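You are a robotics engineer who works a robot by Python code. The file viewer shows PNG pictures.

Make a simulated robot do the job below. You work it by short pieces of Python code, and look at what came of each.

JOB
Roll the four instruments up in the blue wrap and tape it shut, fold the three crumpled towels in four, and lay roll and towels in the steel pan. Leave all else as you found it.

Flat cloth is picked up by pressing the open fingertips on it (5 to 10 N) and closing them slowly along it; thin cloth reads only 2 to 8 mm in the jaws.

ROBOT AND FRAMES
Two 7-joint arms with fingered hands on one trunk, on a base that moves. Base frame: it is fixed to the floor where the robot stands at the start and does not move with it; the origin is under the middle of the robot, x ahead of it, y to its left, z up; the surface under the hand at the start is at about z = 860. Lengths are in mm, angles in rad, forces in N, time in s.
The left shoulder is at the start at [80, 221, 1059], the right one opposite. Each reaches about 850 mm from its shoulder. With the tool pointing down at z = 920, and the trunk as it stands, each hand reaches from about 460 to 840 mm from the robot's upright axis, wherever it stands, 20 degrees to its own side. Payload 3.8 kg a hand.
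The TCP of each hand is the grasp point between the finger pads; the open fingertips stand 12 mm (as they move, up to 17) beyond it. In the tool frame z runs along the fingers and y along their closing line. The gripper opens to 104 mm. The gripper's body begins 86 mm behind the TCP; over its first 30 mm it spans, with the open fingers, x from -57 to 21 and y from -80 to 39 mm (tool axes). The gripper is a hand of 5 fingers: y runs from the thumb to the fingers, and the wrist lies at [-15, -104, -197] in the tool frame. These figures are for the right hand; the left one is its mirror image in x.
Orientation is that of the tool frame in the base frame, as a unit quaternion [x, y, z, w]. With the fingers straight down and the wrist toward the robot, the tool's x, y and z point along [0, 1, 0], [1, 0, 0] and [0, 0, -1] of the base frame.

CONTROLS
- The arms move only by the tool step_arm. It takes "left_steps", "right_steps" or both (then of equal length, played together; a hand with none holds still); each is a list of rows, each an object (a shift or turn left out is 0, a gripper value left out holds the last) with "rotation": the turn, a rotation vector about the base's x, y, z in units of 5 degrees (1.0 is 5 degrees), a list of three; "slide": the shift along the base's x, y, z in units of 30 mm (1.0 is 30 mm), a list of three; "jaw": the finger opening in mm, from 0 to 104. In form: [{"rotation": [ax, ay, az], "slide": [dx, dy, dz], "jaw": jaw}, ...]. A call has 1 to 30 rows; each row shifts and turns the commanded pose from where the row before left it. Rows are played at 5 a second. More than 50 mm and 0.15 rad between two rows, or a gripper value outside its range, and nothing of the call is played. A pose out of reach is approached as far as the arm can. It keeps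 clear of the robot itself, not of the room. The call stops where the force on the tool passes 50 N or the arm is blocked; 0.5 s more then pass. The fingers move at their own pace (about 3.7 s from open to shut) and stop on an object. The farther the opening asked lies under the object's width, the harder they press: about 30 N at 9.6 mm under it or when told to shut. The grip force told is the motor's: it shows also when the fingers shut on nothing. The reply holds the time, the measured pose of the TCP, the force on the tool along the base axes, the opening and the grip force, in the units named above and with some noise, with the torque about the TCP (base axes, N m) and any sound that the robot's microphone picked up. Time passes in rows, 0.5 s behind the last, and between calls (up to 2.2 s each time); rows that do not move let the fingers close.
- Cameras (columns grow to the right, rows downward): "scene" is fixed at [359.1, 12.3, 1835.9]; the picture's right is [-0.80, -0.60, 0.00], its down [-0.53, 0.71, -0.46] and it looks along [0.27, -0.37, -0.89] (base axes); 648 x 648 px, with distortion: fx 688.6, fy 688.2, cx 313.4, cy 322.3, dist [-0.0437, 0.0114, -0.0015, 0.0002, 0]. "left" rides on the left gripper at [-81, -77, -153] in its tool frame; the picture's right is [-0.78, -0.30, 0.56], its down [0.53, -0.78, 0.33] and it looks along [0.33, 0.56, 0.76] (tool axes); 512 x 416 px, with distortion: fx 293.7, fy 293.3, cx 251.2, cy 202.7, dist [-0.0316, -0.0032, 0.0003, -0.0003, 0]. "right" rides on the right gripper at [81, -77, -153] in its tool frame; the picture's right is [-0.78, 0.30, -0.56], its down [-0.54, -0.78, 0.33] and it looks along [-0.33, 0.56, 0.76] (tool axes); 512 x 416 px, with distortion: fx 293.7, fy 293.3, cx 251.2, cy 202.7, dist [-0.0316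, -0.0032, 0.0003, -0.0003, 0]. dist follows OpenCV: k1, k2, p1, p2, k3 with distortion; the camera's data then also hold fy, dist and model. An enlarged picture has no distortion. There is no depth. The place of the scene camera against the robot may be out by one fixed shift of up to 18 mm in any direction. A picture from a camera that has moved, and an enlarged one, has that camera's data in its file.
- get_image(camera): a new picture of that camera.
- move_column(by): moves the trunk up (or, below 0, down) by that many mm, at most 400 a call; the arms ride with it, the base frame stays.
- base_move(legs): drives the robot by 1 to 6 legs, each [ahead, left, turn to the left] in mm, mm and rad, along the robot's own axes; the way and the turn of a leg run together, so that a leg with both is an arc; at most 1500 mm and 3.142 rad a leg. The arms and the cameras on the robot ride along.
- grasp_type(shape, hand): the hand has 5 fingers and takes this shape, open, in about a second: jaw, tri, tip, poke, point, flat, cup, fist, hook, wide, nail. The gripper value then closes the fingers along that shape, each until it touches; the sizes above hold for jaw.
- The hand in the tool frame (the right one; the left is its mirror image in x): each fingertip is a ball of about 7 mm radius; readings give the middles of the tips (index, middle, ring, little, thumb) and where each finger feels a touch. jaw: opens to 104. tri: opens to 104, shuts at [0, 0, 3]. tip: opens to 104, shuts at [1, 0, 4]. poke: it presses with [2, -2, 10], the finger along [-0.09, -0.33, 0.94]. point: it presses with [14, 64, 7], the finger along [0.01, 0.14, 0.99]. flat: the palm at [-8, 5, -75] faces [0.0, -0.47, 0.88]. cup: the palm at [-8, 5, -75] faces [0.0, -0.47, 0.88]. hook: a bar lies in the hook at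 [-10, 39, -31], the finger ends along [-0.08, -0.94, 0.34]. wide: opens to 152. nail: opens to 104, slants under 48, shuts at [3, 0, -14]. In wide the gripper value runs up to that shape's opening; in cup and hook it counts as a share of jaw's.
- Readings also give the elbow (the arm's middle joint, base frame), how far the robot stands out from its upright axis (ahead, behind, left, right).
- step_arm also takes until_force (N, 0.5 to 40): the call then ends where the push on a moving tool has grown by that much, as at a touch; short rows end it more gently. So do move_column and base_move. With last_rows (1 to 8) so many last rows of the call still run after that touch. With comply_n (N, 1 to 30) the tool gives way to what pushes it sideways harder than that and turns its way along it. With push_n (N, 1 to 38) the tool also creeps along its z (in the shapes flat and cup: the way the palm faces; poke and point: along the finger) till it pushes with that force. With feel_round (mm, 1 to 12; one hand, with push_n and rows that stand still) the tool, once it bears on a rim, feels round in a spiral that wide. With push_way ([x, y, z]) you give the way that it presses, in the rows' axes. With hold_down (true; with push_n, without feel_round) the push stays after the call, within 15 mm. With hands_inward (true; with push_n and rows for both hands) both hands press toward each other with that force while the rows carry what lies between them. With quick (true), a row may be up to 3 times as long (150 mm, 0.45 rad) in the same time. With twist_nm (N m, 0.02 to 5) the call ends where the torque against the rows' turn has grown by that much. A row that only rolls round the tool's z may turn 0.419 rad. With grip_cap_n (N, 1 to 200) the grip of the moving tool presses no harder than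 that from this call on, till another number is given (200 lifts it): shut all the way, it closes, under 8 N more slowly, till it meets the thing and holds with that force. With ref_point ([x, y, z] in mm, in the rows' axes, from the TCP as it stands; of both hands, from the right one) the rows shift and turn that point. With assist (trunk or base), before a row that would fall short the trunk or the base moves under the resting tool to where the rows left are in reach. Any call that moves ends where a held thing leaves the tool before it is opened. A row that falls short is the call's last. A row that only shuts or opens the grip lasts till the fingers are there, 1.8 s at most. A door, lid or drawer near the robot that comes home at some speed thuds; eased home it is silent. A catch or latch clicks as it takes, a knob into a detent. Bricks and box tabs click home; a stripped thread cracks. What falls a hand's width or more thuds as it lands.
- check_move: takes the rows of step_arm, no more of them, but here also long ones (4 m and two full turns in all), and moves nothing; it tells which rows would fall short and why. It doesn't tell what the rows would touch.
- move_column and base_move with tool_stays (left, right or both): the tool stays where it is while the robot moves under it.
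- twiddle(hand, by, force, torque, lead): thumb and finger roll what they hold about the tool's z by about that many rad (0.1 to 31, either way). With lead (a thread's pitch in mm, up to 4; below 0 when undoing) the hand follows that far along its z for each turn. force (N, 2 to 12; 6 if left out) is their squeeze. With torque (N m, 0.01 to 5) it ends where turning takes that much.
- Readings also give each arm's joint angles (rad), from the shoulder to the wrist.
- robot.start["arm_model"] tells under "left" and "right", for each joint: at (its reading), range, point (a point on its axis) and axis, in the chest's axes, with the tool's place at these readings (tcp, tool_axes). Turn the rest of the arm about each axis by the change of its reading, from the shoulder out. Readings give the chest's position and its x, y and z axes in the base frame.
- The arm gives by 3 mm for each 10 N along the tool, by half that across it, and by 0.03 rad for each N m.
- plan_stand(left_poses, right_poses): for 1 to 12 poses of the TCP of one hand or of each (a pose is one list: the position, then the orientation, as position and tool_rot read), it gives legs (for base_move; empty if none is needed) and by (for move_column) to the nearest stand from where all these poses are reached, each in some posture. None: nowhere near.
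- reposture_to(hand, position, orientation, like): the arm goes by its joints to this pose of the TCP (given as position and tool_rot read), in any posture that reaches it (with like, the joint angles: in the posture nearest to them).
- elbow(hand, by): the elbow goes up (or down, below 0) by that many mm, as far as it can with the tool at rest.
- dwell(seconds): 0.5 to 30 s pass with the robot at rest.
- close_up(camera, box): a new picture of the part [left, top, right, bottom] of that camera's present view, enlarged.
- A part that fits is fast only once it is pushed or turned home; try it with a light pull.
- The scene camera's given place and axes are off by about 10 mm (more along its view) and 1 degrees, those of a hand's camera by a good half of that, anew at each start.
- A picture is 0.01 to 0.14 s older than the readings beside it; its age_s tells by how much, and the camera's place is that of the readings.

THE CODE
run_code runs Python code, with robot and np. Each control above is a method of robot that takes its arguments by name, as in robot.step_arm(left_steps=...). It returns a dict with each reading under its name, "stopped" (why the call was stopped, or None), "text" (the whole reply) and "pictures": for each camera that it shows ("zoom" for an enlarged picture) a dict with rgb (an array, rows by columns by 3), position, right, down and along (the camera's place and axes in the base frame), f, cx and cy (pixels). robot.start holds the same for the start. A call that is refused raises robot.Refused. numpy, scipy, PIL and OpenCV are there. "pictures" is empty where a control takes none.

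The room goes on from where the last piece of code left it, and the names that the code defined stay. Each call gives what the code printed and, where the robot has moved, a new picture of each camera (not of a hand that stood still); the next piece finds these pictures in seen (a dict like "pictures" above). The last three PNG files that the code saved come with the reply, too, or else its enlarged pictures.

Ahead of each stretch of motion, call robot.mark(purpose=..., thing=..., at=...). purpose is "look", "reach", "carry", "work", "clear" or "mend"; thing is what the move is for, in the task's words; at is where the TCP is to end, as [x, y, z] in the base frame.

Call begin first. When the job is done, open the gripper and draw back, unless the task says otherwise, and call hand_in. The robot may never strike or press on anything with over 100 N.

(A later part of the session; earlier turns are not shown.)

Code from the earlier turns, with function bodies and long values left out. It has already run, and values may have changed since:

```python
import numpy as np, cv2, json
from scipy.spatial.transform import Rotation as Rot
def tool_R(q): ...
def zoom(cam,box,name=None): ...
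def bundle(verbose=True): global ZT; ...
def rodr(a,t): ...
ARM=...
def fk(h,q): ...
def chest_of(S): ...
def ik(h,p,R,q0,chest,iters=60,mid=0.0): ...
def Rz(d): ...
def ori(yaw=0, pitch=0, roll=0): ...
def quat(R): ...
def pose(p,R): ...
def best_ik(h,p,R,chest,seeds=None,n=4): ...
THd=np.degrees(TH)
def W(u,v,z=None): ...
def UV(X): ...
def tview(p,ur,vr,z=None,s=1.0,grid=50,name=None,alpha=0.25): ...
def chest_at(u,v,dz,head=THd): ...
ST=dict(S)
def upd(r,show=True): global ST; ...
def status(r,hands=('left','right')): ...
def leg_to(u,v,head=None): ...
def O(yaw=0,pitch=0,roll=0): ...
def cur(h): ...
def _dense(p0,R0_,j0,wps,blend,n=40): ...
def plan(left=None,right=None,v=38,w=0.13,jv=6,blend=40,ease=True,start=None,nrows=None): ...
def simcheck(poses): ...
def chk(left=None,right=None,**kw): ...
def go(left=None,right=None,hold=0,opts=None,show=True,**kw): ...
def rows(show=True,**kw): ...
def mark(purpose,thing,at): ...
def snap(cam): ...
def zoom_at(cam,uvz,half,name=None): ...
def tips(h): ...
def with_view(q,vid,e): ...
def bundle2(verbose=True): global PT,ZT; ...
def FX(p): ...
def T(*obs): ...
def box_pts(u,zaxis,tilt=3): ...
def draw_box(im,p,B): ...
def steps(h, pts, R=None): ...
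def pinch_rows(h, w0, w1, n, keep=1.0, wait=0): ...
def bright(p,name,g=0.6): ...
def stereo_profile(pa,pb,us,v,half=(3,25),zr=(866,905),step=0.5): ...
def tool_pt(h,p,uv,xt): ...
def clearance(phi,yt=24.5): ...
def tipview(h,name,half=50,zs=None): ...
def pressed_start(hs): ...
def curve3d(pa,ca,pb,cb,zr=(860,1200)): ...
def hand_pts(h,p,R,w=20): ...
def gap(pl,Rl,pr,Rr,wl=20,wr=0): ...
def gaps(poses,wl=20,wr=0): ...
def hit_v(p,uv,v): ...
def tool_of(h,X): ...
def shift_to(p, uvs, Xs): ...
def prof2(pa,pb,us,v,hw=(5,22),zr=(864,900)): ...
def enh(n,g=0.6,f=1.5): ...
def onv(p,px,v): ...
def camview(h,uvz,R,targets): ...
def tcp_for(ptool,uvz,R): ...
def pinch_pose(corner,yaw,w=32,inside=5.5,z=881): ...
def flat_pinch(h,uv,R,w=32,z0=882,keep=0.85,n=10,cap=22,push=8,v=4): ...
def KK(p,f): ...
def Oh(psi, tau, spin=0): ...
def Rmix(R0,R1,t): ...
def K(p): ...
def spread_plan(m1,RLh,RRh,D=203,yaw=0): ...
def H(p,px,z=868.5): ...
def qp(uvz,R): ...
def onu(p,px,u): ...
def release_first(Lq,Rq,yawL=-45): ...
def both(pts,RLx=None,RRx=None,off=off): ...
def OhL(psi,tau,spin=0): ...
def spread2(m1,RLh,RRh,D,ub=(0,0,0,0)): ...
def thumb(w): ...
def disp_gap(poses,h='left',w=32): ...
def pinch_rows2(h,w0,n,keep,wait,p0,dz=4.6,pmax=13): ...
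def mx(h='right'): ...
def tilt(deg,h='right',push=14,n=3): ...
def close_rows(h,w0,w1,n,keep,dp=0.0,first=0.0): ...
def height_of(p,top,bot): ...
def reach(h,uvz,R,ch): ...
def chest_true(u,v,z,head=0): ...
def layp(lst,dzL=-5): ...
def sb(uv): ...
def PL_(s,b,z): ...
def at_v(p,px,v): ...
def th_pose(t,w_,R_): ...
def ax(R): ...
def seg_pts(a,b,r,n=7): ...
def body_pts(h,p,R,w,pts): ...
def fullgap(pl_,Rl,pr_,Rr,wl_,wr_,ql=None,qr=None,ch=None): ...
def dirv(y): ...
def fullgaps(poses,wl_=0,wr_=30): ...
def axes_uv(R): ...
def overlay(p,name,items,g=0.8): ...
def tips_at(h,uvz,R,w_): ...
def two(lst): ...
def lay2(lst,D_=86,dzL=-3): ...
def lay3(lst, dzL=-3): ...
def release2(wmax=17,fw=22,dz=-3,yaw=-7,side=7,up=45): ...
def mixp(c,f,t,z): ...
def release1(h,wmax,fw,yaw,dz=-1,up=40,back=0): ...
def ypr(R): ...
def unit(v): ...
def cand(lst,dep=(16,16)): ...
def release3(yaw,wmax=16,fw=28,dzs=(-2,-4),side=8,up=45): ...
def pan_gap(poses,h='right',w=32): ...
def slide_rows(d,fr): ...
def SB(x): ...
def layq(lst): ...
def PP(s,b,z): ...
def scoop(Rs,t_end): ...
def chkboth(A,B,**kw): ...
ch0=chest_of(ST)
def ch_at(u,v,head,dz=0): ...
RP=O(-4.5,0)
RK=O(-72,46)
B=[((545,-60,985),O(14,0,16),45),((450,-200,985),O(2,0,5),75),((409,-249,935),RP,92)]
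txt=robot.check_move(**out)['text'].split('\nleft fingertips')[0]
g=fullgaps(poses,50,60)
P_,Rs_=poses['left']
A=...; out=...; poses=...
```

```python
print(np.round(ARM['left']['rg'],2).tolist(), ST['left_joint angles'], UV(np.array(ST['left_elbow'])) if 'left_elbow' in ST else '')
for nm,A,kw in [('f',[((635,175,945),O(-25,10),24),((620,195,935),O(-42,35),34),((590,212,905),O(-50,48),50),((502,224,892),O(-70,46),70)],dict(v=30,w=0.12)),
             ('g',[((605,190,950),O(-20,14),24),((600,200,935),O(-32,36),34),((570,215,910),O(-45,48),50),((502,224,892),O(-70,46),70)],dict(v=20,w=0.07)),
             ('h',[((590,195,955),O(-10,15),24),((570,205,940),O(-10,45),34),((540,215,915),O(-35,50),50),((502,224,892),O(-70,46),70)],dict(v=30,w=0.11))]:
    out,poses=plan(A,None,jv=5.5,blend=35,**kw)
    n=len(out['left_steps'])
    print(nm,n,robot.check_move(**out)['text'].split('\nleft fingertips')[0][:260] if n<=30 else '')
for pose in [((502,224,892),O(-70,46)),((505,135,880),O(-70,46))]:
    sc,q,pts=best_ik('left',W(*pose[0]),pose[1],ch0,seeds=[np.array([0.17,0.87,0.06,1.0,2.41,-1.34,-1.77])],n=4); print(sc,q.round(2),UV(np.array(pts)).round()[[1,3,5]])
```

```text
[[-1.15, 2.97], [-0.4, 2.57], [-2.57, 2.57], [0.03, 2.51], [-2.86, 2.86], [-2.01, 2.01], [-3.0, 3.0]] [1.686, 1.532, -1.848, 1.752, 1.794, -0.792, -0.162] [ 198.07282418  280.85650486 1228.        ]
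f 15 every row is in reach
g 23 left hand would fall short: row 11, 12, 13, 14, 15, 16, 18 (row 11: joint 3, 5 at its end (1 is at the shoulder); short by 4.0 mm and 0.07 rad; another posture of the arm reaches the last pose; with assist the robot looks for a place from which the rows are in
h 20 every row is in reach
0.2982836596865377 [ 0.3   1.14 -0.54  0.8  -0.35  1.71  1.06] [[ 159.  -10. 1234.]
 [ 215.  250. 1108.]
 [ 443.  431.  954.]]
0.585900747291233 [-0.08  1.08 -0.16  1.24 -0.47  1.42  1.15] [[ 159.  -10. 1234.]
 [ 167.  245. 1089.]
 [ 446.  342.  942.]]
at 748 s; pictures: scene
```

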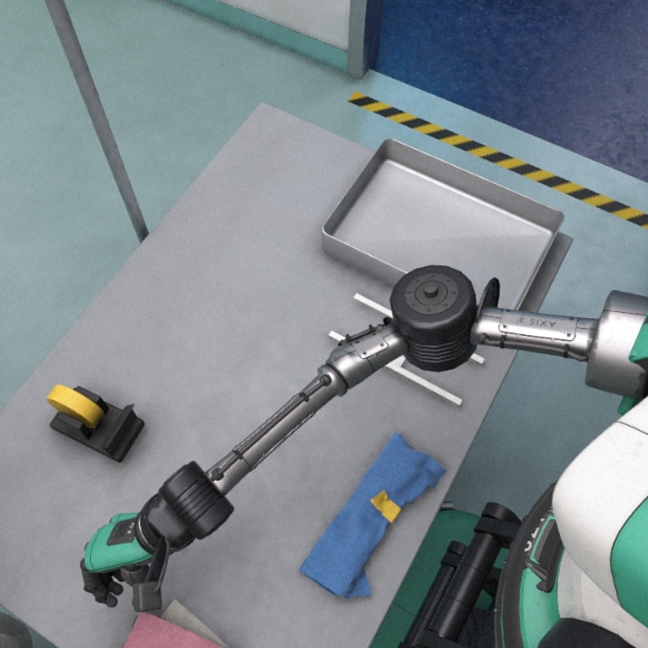

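```python
RK=O(-70,46)
A=[((635,175,945),O(-25,10),24),((620,195,935),O(-42,35),36),((590,215,907),O(-50,48),54),((502,226,892),RK,70)]
B=[((575,-20,975),O(17,-1,19),32),((510,-115,990),O(9,0,11),55),((440,-215,980),O(0,0,3),78),((409,-249,935),RP,92)]
out,poses=plan(A,B,v=32,w=0.115,jv=5.5,blend=35)
txt=robot.check_move(**out)['text'].split('\nleft fingertips')[0]; print(len(out['left_steps']),txt[:400])
g=fullgaps(poses,50,60); print(g)
if 'every row' in txt and min(g[0])>15:
    mark('reach','roll',(409,-249,879))
    r=rows(**out)
    pl=snap('left'); pr=snap('right'); zk=zoom_at('left',(510,150,890),75)
    bright(zk,'k.png',0.75); bright(pr,'r.png',0.8)
```

```text
16 every row is in reach
([70, 76, 91, 112, 141, 177, 213, 240, 267, 298, 315, 307, 303, 304, 309, 317, 322], [0.05, 0.05])
t 754.5 stopped: None
  left uvz [502.2 225.9 892.1] ypr [-70.2  45.9   0.2] F [1.1, 0.3, -1.8] w 68.6 gf 0.1 q [ 0.2   0.94  0.03  0.79  2.33 -1.82 -1.92]
  right uvz [ 409.1 -249.1  934.6] ypr [-4.1  0.1  0.4] F [-0.4, 0.2, 0.2] w 91.7 gf 0.0 q [ 1.4   0.49 -1.83  2.47  0.58 -1.82  2.04]
  extra {"left joints allow a turn about the tool's z of": [0.349, -1.571], "right joints allow a turn about the tool's z of": [0.873, -0.175]}
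at 754 s; pictures: scene, right, left, k.png, r.png
```

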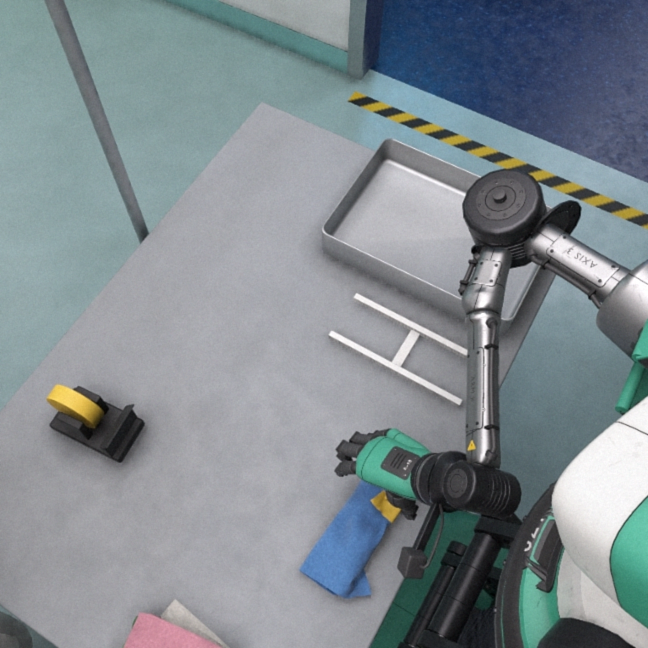

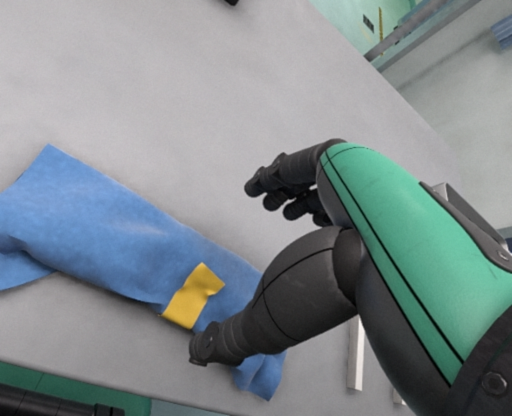

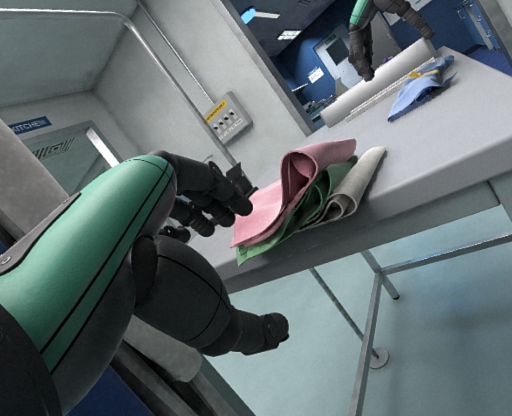

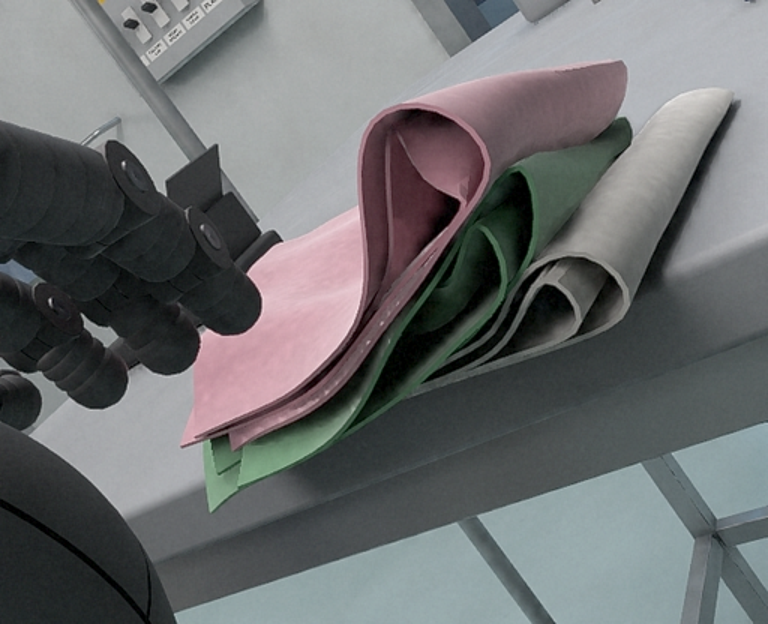

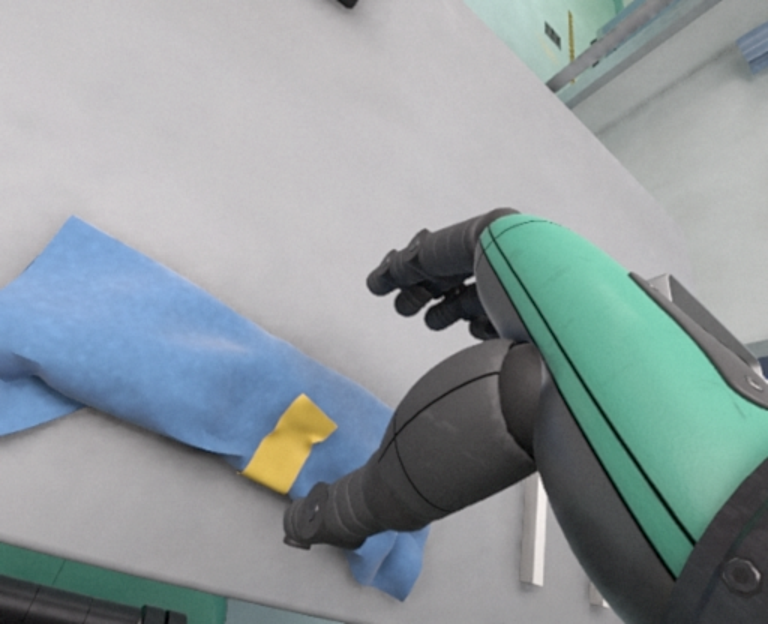

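```python
z1=zoom_at('right',(395,-248,882),55); z2=zoom_at('left',(405,-180,885),75)
bright(z1,'r.png',0.85); bright(z2,'l.png',0.8)
zsr=zoom('scene',[285,425,465,605])
print('tape tab',T((pr,K((304,394))),(z1 if False else zsr,K((0,0)))) if False else '')
print(UV(z1['position']))
```

```text
tape tab 
[ 338.31052593 -164.00325619 1087.9       ]
at 754 s; pictures: r.png, l.png
```

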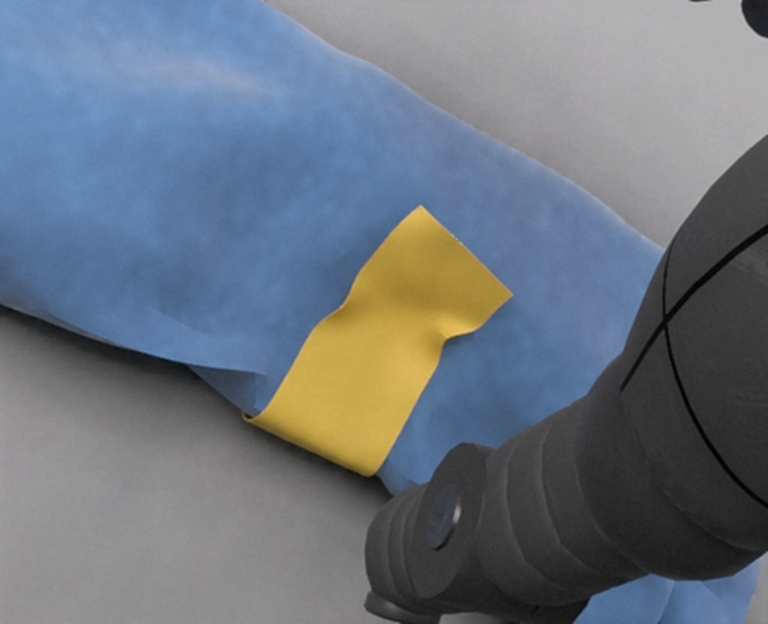

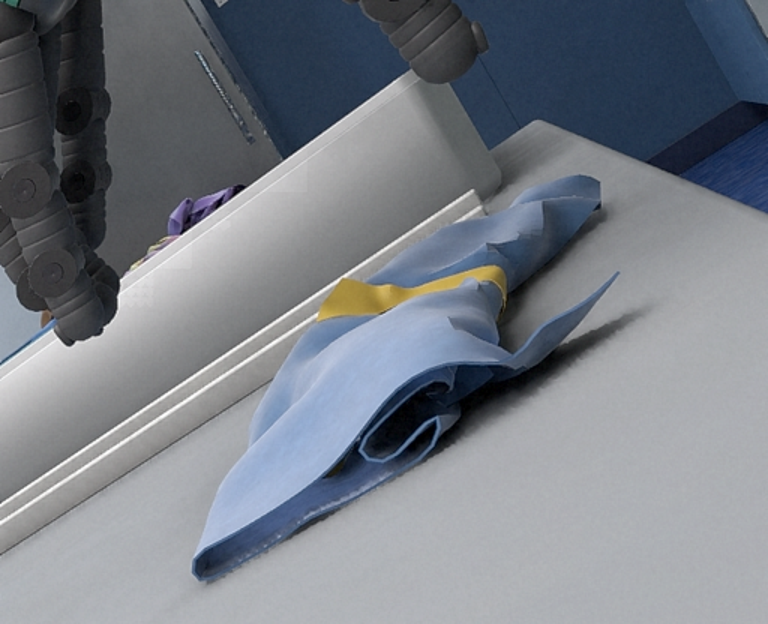

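```python
pts=[((409,-249,925),92,RP),((409,-249,905),None,RP),((409,-249,889),None,RP),((409,-249,881),None,RP),((409,-249,878.5),87,RP)]
ws=[81.5,76,70.5,65,59.5,54,48.5,43,37.5,32,26,20]
for i,w_ in enumerate(ws): pts.append(((max(400,409-max(0,(74-w_))*0.4),-248.5,878.5),w_,RP))
pts+=[(pts[-1][0],0,RP),(pts[-1][0],None,RP),(pts[-1][0],None,RP)]
r=rows(right_steps=steps('right',pts),grip_cap_n=24); print(r.get('right_touch'))
z1=zoom_at('right',(400,-248,882),75); z2=zoom_at('left',(405,-200,885),85)
bright(z1,'r.png',0.85); bright(z2,'l.png',0.8)
```

```text
t 760.2 stopped: None
  right uvz [ 401.2 -247.9  883.5] ypr [-4.6 -0.1 -0.2] F [1.4, 0.0, 12.1] w 35.1 gf 23.7 q [ 1.32  0.45 -1.96  2.39  0.45 -1.78  2.09]
  extra {'left_mean force': [1.1, 0.46, -1.39], 'right_mean force': [0.7, 0.2, 11.36], 'right_touch': [[5.9, 23.6, 4.8], [-10.3, 22.3, 5.2], None, None, [-3.0, -24.5, 10.5]], "right joints allow a turn about the tool's z of": [0.873, -1.571]}
[[5.9, 23.6, 4.8], [-10.3, 22.3, 5.2], None, None, [-3.0, -24.5, 10.5]]
at 760 s; pictures: scene, right, r.png, l.png
```

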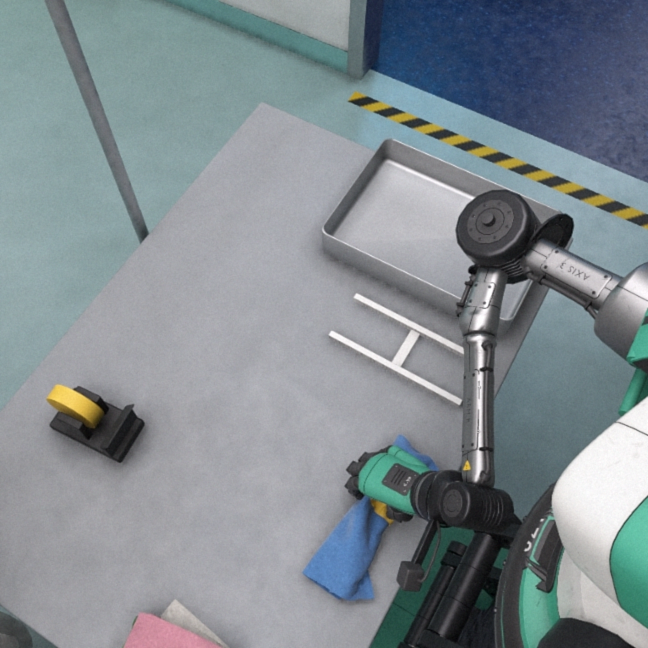

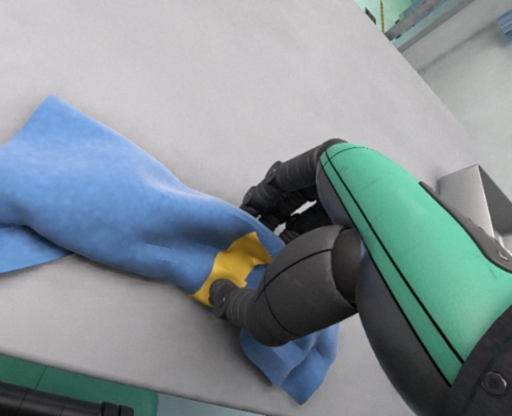

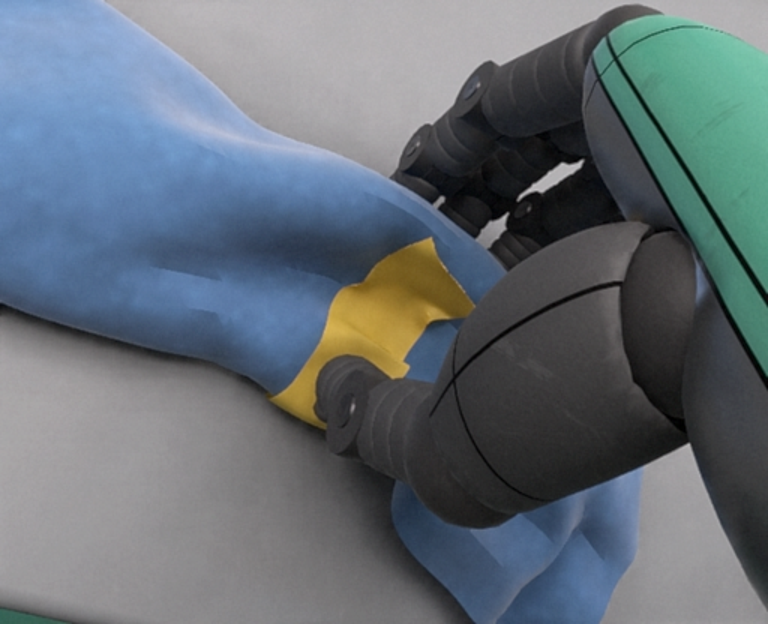

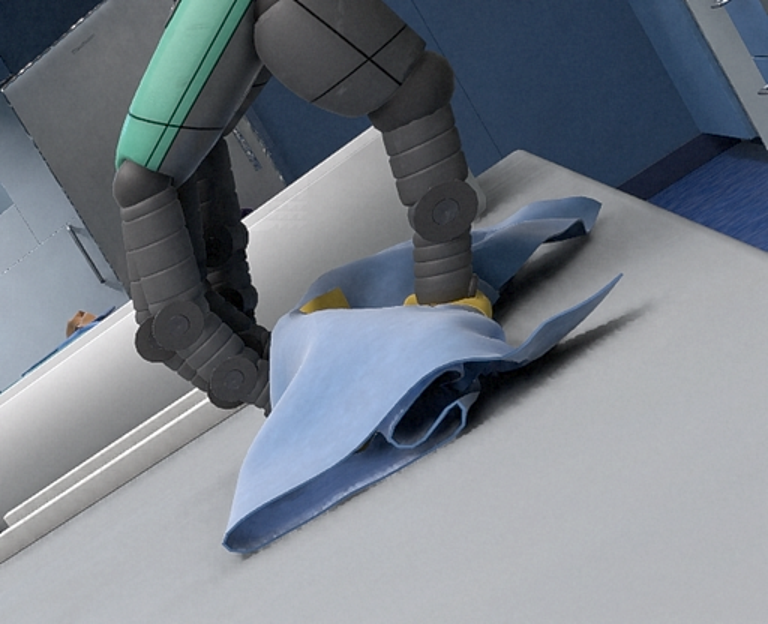

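```python
mark('mend','roll',(397,-250,874))
RP2=O(-4.5,2)
pts=[((401,-248,883),39,RP),((400,-248,888),44.5,RP),((399,-248.5,892),50,RP2),((398,-249,893),55.5,RP2),((397,-249.5,893),61,RP2),((396,-250,891),66.5,RP2),((396,-250,886),72,RP2),((396,-250,881),None,RP2)]
r=rows(right_steps=steps('right',pts))
r=rows(right_steps=[{'slide':[0,0,-2/30]}]*5,until_force=4); print(r.get('right_touch'), tips('right'))
z1=zoom_at('right',(390,-248,878),75); z2=zoom_at('left',(400,-220,885),70)
bright(z1,'r.png',0.85); bright(z2,'l.png',0.8)
```

```text
t 763.6 stopped: None
  right uvz [ 395.6 -250.6  876.2] ypr [-4.6  1.9  0.2] F [-0.4, 0.2, 0.0] w 73.3 gf 0.1 q [ 1.3   0.44 -2.    2.4   0.37 -1.81  2.12]
  extra {"right joints allow a turn about the tool's z of": [0.873, -1.571]}
t 764.8 stopped: stopped in row 3 (right hand): the force on the tool changed by as much as was asked; the commanded pose now lies on the row's line, as far along as the tool got
  right uvz [ 395.  -250.6  874.9] ypr [-4.6  1.7  0.2] F [-0.2, -0.1, 1.4] w 73.3 gf 0.0 q [ 1.29  0.44 -2.    2.4   0.37 -1.8   2.12]
  extra {'right_touch': [None, None, None, None, [4.3, -50.0, 10.5]], "right joints allow a turn about the tool's z of": [0.873, -1.571], 'stopped in row 3 (right hand)': "the force on the tool changed by as much as was asked; the commanded pose now lies on the row's line, as far along as the tool got"}
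[None, None, None, None, [4.3, -50.0, 10.5]] [[ 438.3 -248.6  873.4]
 [ 437.2 -265.5  872.1]
 [ 436.8 -280.6  875.9]
 [ 435.4 -295.8  889.1]
 [ 350.6 -247.5  870.9]]
at 765 s; pictures: scene, right, r.png, l.png
```

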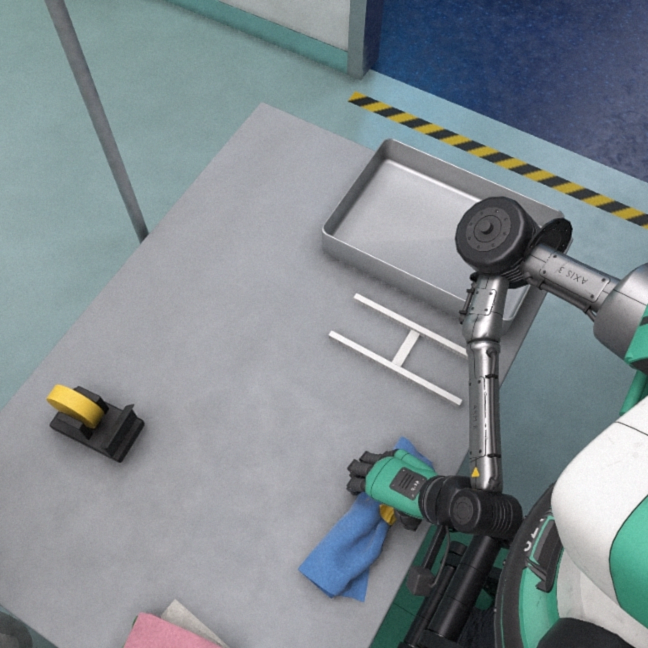

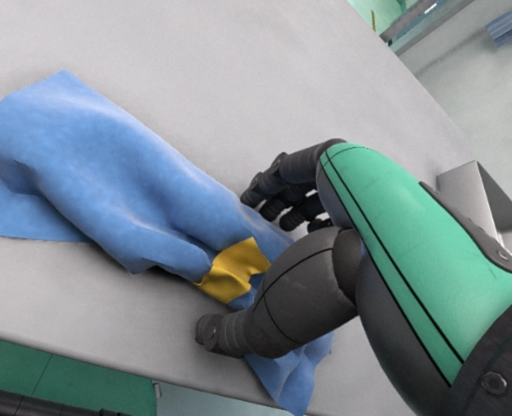

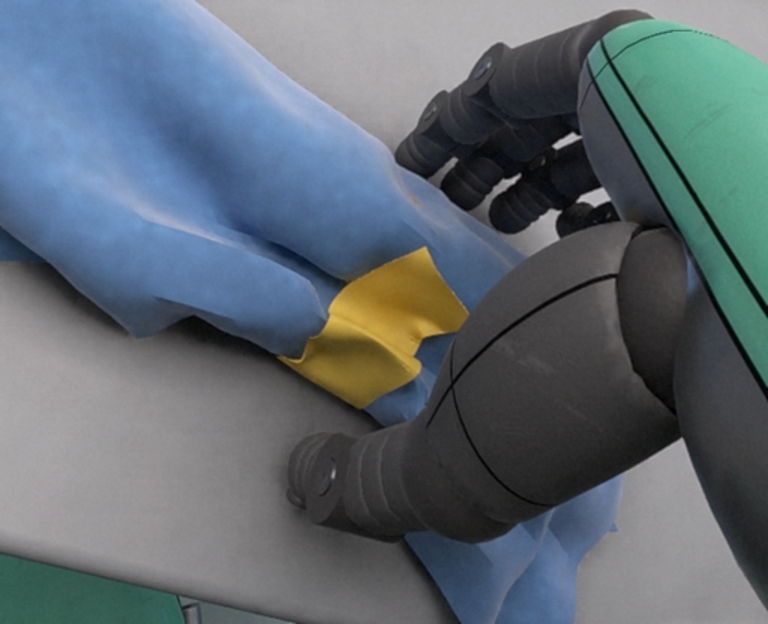

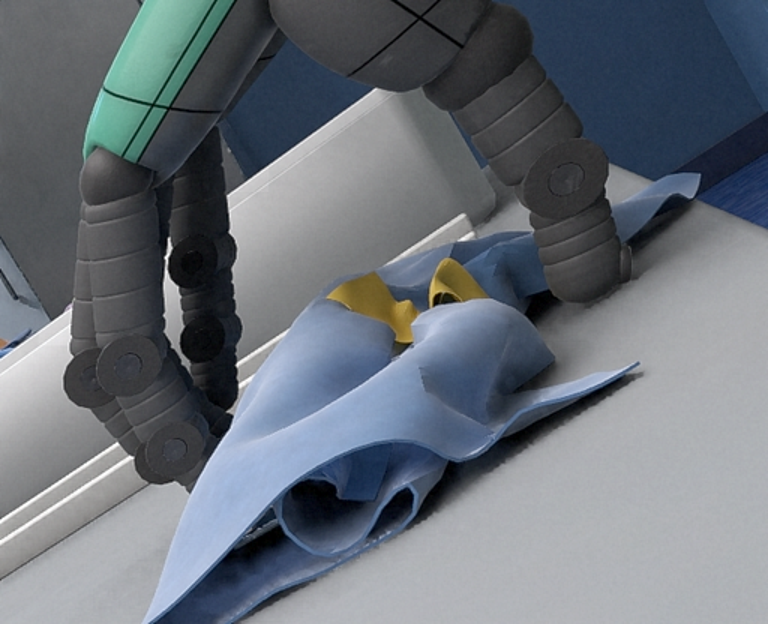

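```python
mark('reach','roll',(398,-250,873))
pts=[((395.5,-250.5,873.2),70,RP2)]
for w_ in [64.5,59,53.5,48,42.5,37,31.5,26,20]: pts.append(((min(399,395.5+(70-w_)*0.2),-250.5,873.2),w_,RP2))
pts+=[(pts[-1][0],10,RP2),(pts[-1][0],None,RP2),(pts[-1][0],None,RP2)]
r=rows(right_steps=steps('right',pts),grip_cap_n=20); print(r.get('right_touch'), tips('right'))
z1=zoom_at('right',(395,-248,878),75); z2=zoom_at('left',(400,-220,885),70)
bright(z1,'r.png',0.85); bright(z2,'l.png',0.8)
```

```text
t 768.4 stopped: None
  right uvz [ 399.6 -250.6  874.3] ypr [-4.6  2.1 -0.2] F [0.4, -0.5, 4.1] w 33.9 gf 20.0 q [ 1.3   0.44 -2.    2.38  0.37 -1.8   2.11]
  extra {'left_mean force': [0.91, 0.67, -1.38], 'right_mean force': [-0.3, -0.28, 3.82], 'right_touch': [[7.1, 22.9, 3.8], [-11.5, 20.8, 3.2], [-26.7, 18.3, 1.3], None, [4.9, -24.0, 10.8]], "right joints allow a turn about the tool's z of": [0.873, -1.571]}
[[7.1, 22.9, 3.8], [-11.5, 20.8, 3.2], [-26.7, 18.3, 1.3], None, [4.9, -24.0, 10.8]] [[ 427.9 -246.6  871.2]
 [ 424.4 -264.1  871.8]
 [ 420.9 -280.9  875.2]
 [ 417.7 -295.6  886.6]
 [ 378.  -247.1  872.3]]
at 768 s; pictures: scene, right, r.png, l.png
```

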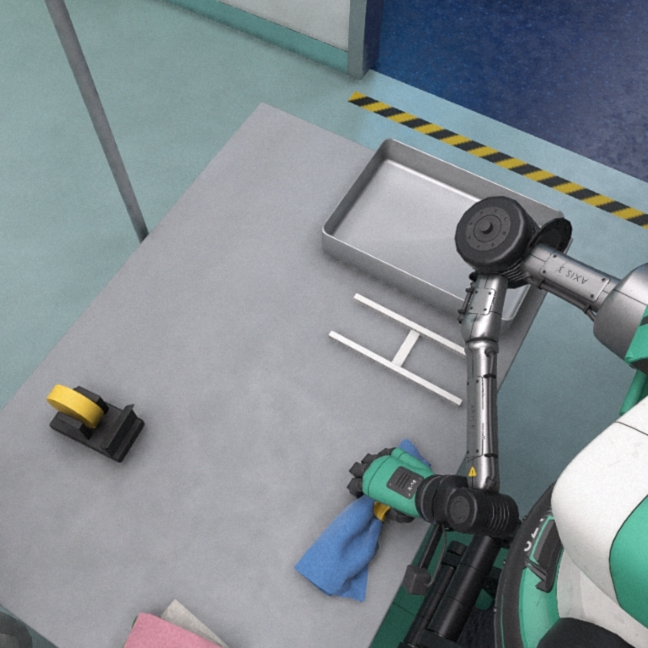

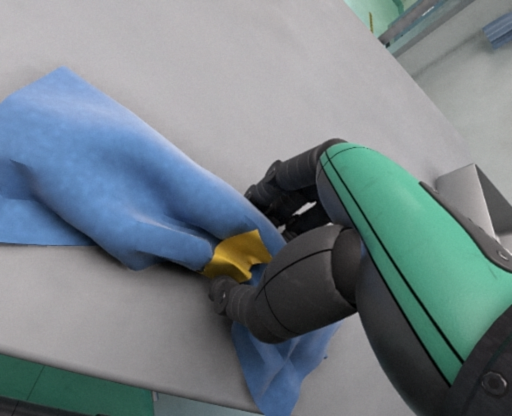

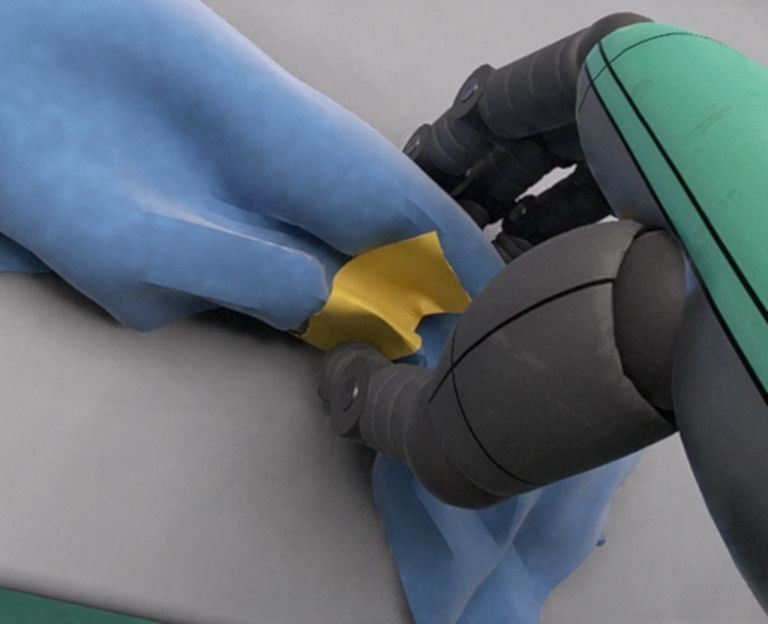

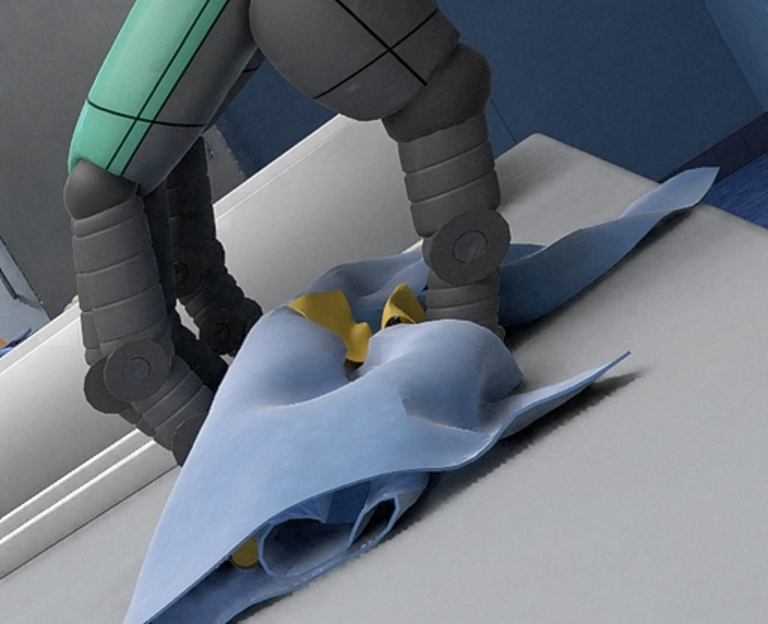

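```python
mark('carry','roll',(400,-250,905))
pts=[((399.5,-250.5,z),None,RP2) for z in (876,880,886,894,902,906)]+[((399.5,-250.5,906),None,RP2)]*2
r=rows(right_steps=steps('right',pts)); print(r.get('right_touch'))
z1=zoom_at('right',(395,-248,900),110); z2=zoom_at('left',(400,-220,905),80); z3=zoom_at('scene',(400,-240,900),150)
bright(z1,'r.png',0.85); bright(z2,'l.png',0.7); bright(z3,'s.png',0.85)
```

```text
t 770.1 stopped: None
  right uvz [ 399.3 -250.6  904.8] ypr [-4.6  2.1 -0.3] F [-0.3, 0.1, -1.2] w 32.0 gf 20.3 q [ 1.32  0.46 -1.92  2.44  0.44 -1.86  2.08]
  extra {'left_mean force': [0.93, 0.63, -1.37], 'right_mean force': [-0.25, 0.17, -1.19], 'right_touch': [[6.4, 22.0, 4.1], [-9.5, 19.5, 3.5], [-26.7, 17.6, 3.2], None, None], "right joints allow a turn about the tool's z of": [0.698, -0.175]}
[[6.4, 22.0, 4.1], [-9.5, 19.5, 3.5], [-26.7, 17.6, 3.2], None, None]
at 770 s; pictures: scene, right, r.png, l.png, s.png
```

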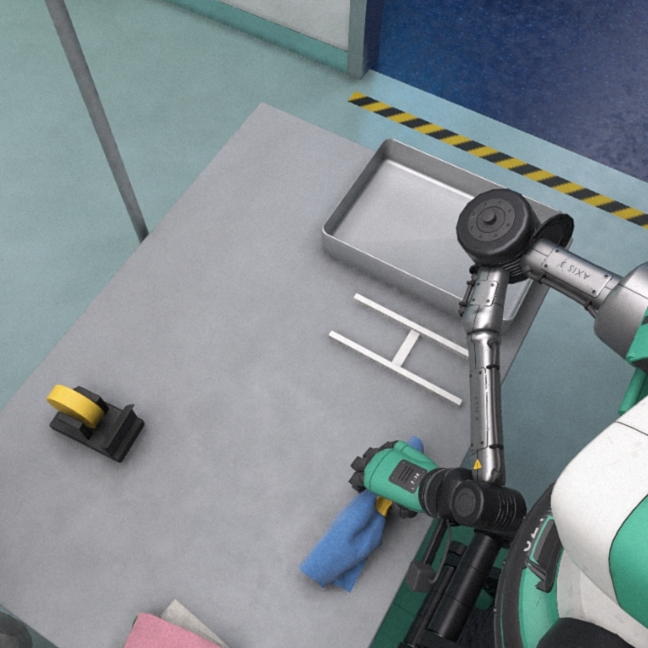

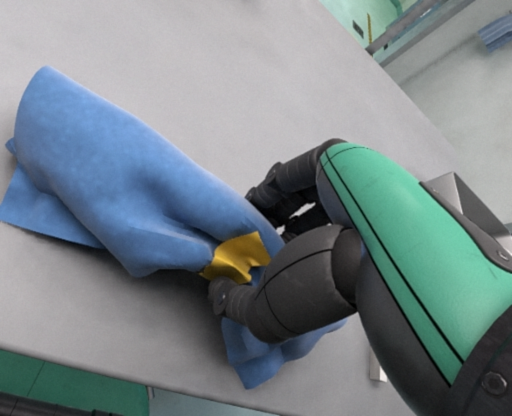

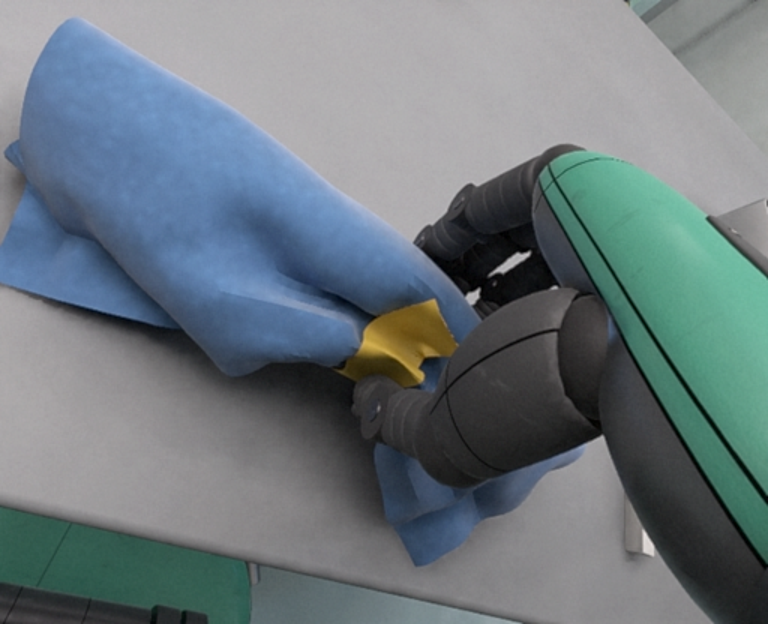

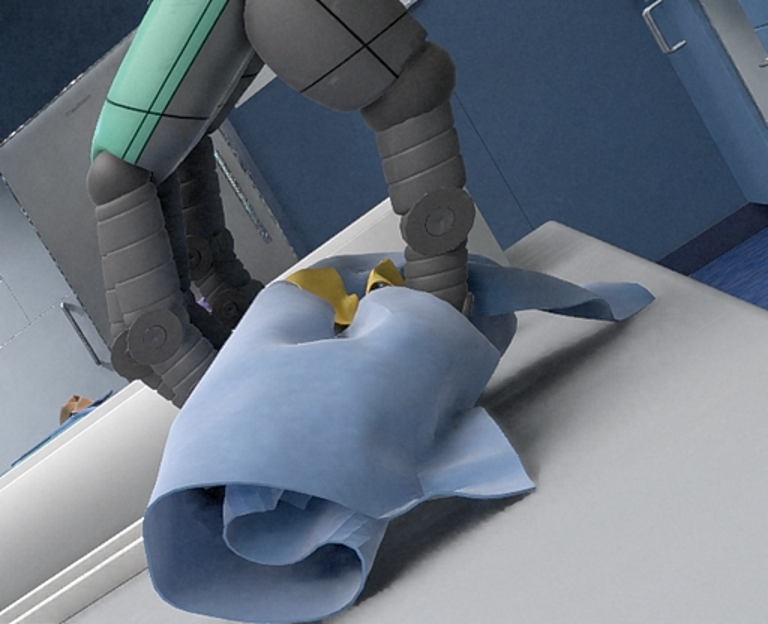

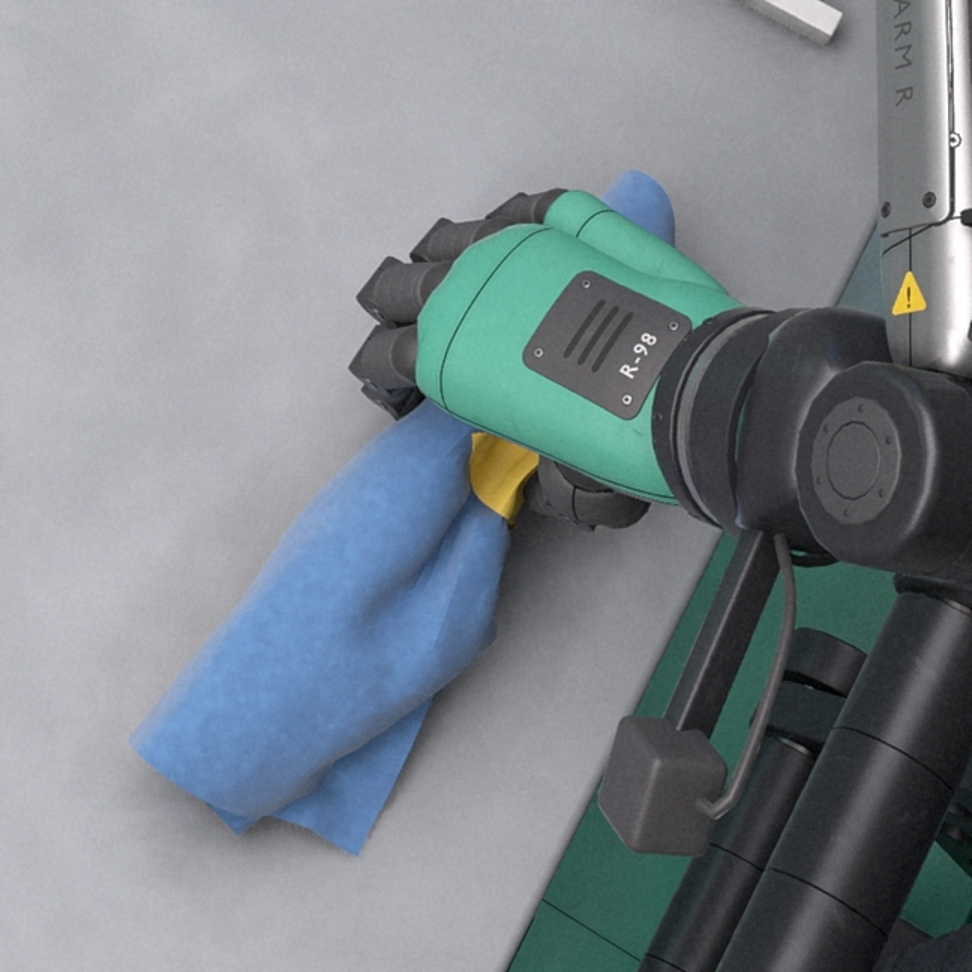

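```python
pc,Rc=cur('right')
def inhand(uv,z): 
    X=W(uv[0],uv[1],z)-pc; return (X@Rc).round()
for nm,p,z in [('front L',(130,742),890),('front mid',(300,515),905),('front near',(430,402),905),('front R',(630,170),895),('tail L',(359,856),880),('back L',(495,635),895)]:
    x=H(z3,K(p),z); print(nm,x,inhand(x,z))
print('tail L',T((z3,K((359,856))),(z2,K((535,489))),(z1,K((0,283)))))
print('tail R',T((z2,K((655,297))),(z1,K((417,567)))))
RL_=O(-88,2)
B=[((405,-255,950),RP2,None),((455,-330,1005),O(-18,2),None),((490,-560,1015),O(-60,2),None),((482,-742,1000),RL_,None)]
out,poses=plan(None,B,v=26,w=0.085,blend=45)
txt=robot.check_move(**out)['text'].split('\nright fingertips')[0]; print(len(out['right_steps']),txt[:400]); print(pan_gap(poses))
```

```text
front L [ 454.7 -117.5] [137.  44.  16.]
front mid [ 443.4 -200.1] [54. 40.  1.]
front near [ 426.  -251.7] [ 1. 27.  1.]
front R [ 407.5 -355.6] [-104.   16.   11.]
tail L [ 379.1 -126.6] [122. -31.  23.]
back L [ 374.6 -201.7] [ 47. -29.   8.]
tail L (array([ 380.5, -129.5,  857.1]), array([1. , 5.2, 4.2]))
tail R (array([ 339.4, -311.2,  856. ]), array([4.9, 4.9]))
23 right hand would fall short: row 3, 4, 5, 6, 7, 8, 9, 10, 11, 12, 13, 14, 15, 16, 17, 18, 19, 20, 21, 22 (row 3: joint 4 at its end (1 is at the shoulder); short by 24.0 mm and 0.035 rad; another posture of the arm reaches the last pose; with assist the robot looks for a place from which the rows are in reach)
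[268, 268, 263, 250, 234, 218, 200, 180, 158, 137, 117, 99, 85, 76, 72, 73, 72, 70, 68, 66, 64, 62, 60, 59]
at 770 s; pictures: scene
```

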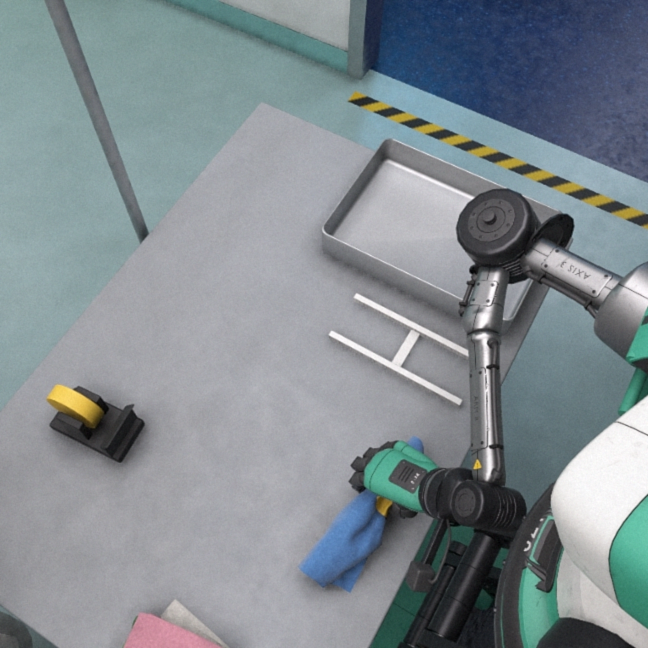

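```python
RL_=O(-88,10)
B=[((440,-256,935),RP2,None),((535,-320,1000),O(-14,2),None),((560,-560,1022),O(-55,3),None),((490,-745,1015),O(-86,6),None)]
out,poses=plan(None,B,v=26,w=0.085,blend=60)
txt=robot.check_move(**out)['text'].split('\nright fingertips')[0]; n=len(out['right_steps']); print(n,txt[:400]); print(pan_gap(poses))
P_=UV(poses['right'][0]); print(P_.round()[::2].tolist())
ok='every row' in txt
```

```text
25 every row is in reach
[268, 267, 264, 256, 245, 234, 222, 208, 189, 169, 147, 127, 109, 93, 83, 78, 79, 79, 79, 78, 77, 76, 75, 74, 73, 73]
[[399.0, -251.0, 905.0], [430.0, -256.0, 927.0], [468.0, -275.0, 954.0], [504.0, -301.0, 979.0], [531.0, -339.0, 998.0], [542.0, -388.0, 1006.0], [547.0, -438.0, 1011.0], [553.0, -489.0, 1015.0], [555.0, -540.0, 1019.0], [547.0, -590.0, 1020.0], [531.0, -638.0, 1019.0], [513.0, -685.0, 1017.0], [495.0, -733.0, 1015.0]]
at 770 s; pictures: scene
```

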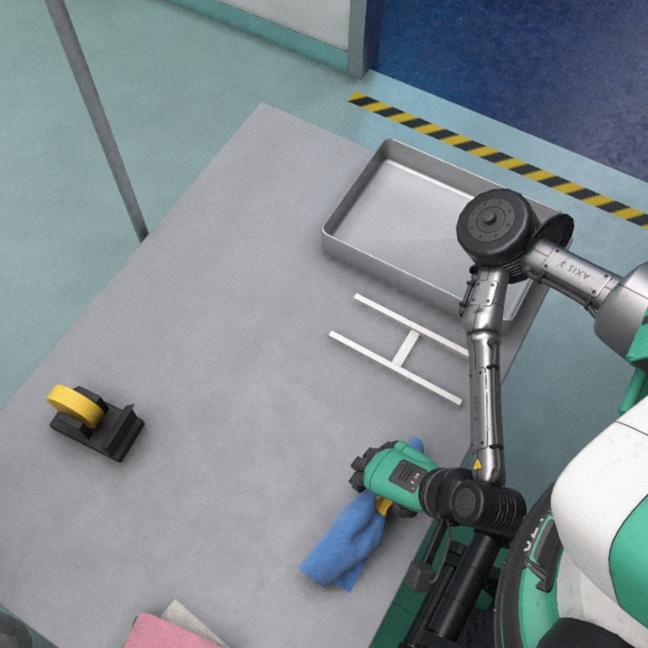

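```python
CR=out['right_steps']
mark('carry','roll',(478,-762,876))
r=rows(right_steps=CR[:9]); print(r.get('right_touch'))
c=UV(cur('right')[0])
z1=zoom_at('right',c,130); z2=zoom_at('left',c+[0,40,-15],90); z3=zoom_at('scene',c+[0,20,0],160)
bright(z1,'r.png',0.85); bright(z2,'l.png',0.65); bright(z3,'s.png',0.85)
```

```text
t 772.5 stopped: None
  right uvz [ 538.1 -362.6 1002.5] ypr [-21.2   2.3   0. ] F [-0.4, 0.1, -1.2] w 31.6 gf 20.2 q [ 1.54  0.89 -1.62  2.36  0.78 -1.71  1.81]
  extra {'right_touch': [[6.5, 21.6, 3.6], [-9.8, 19.4, 4.5], [-26.9, 18.2, 4.4], None, None], "right joints allow a turn about the tool's z of": [1.222, -4.538]}
[[6.5, 21.6, 3.6], [-9.8, 19.4, 4.5], [-26.9, 18.2, 4.4], None, None]
at 773 s; pictures: scene, right, r.png, l.png, s.png
```

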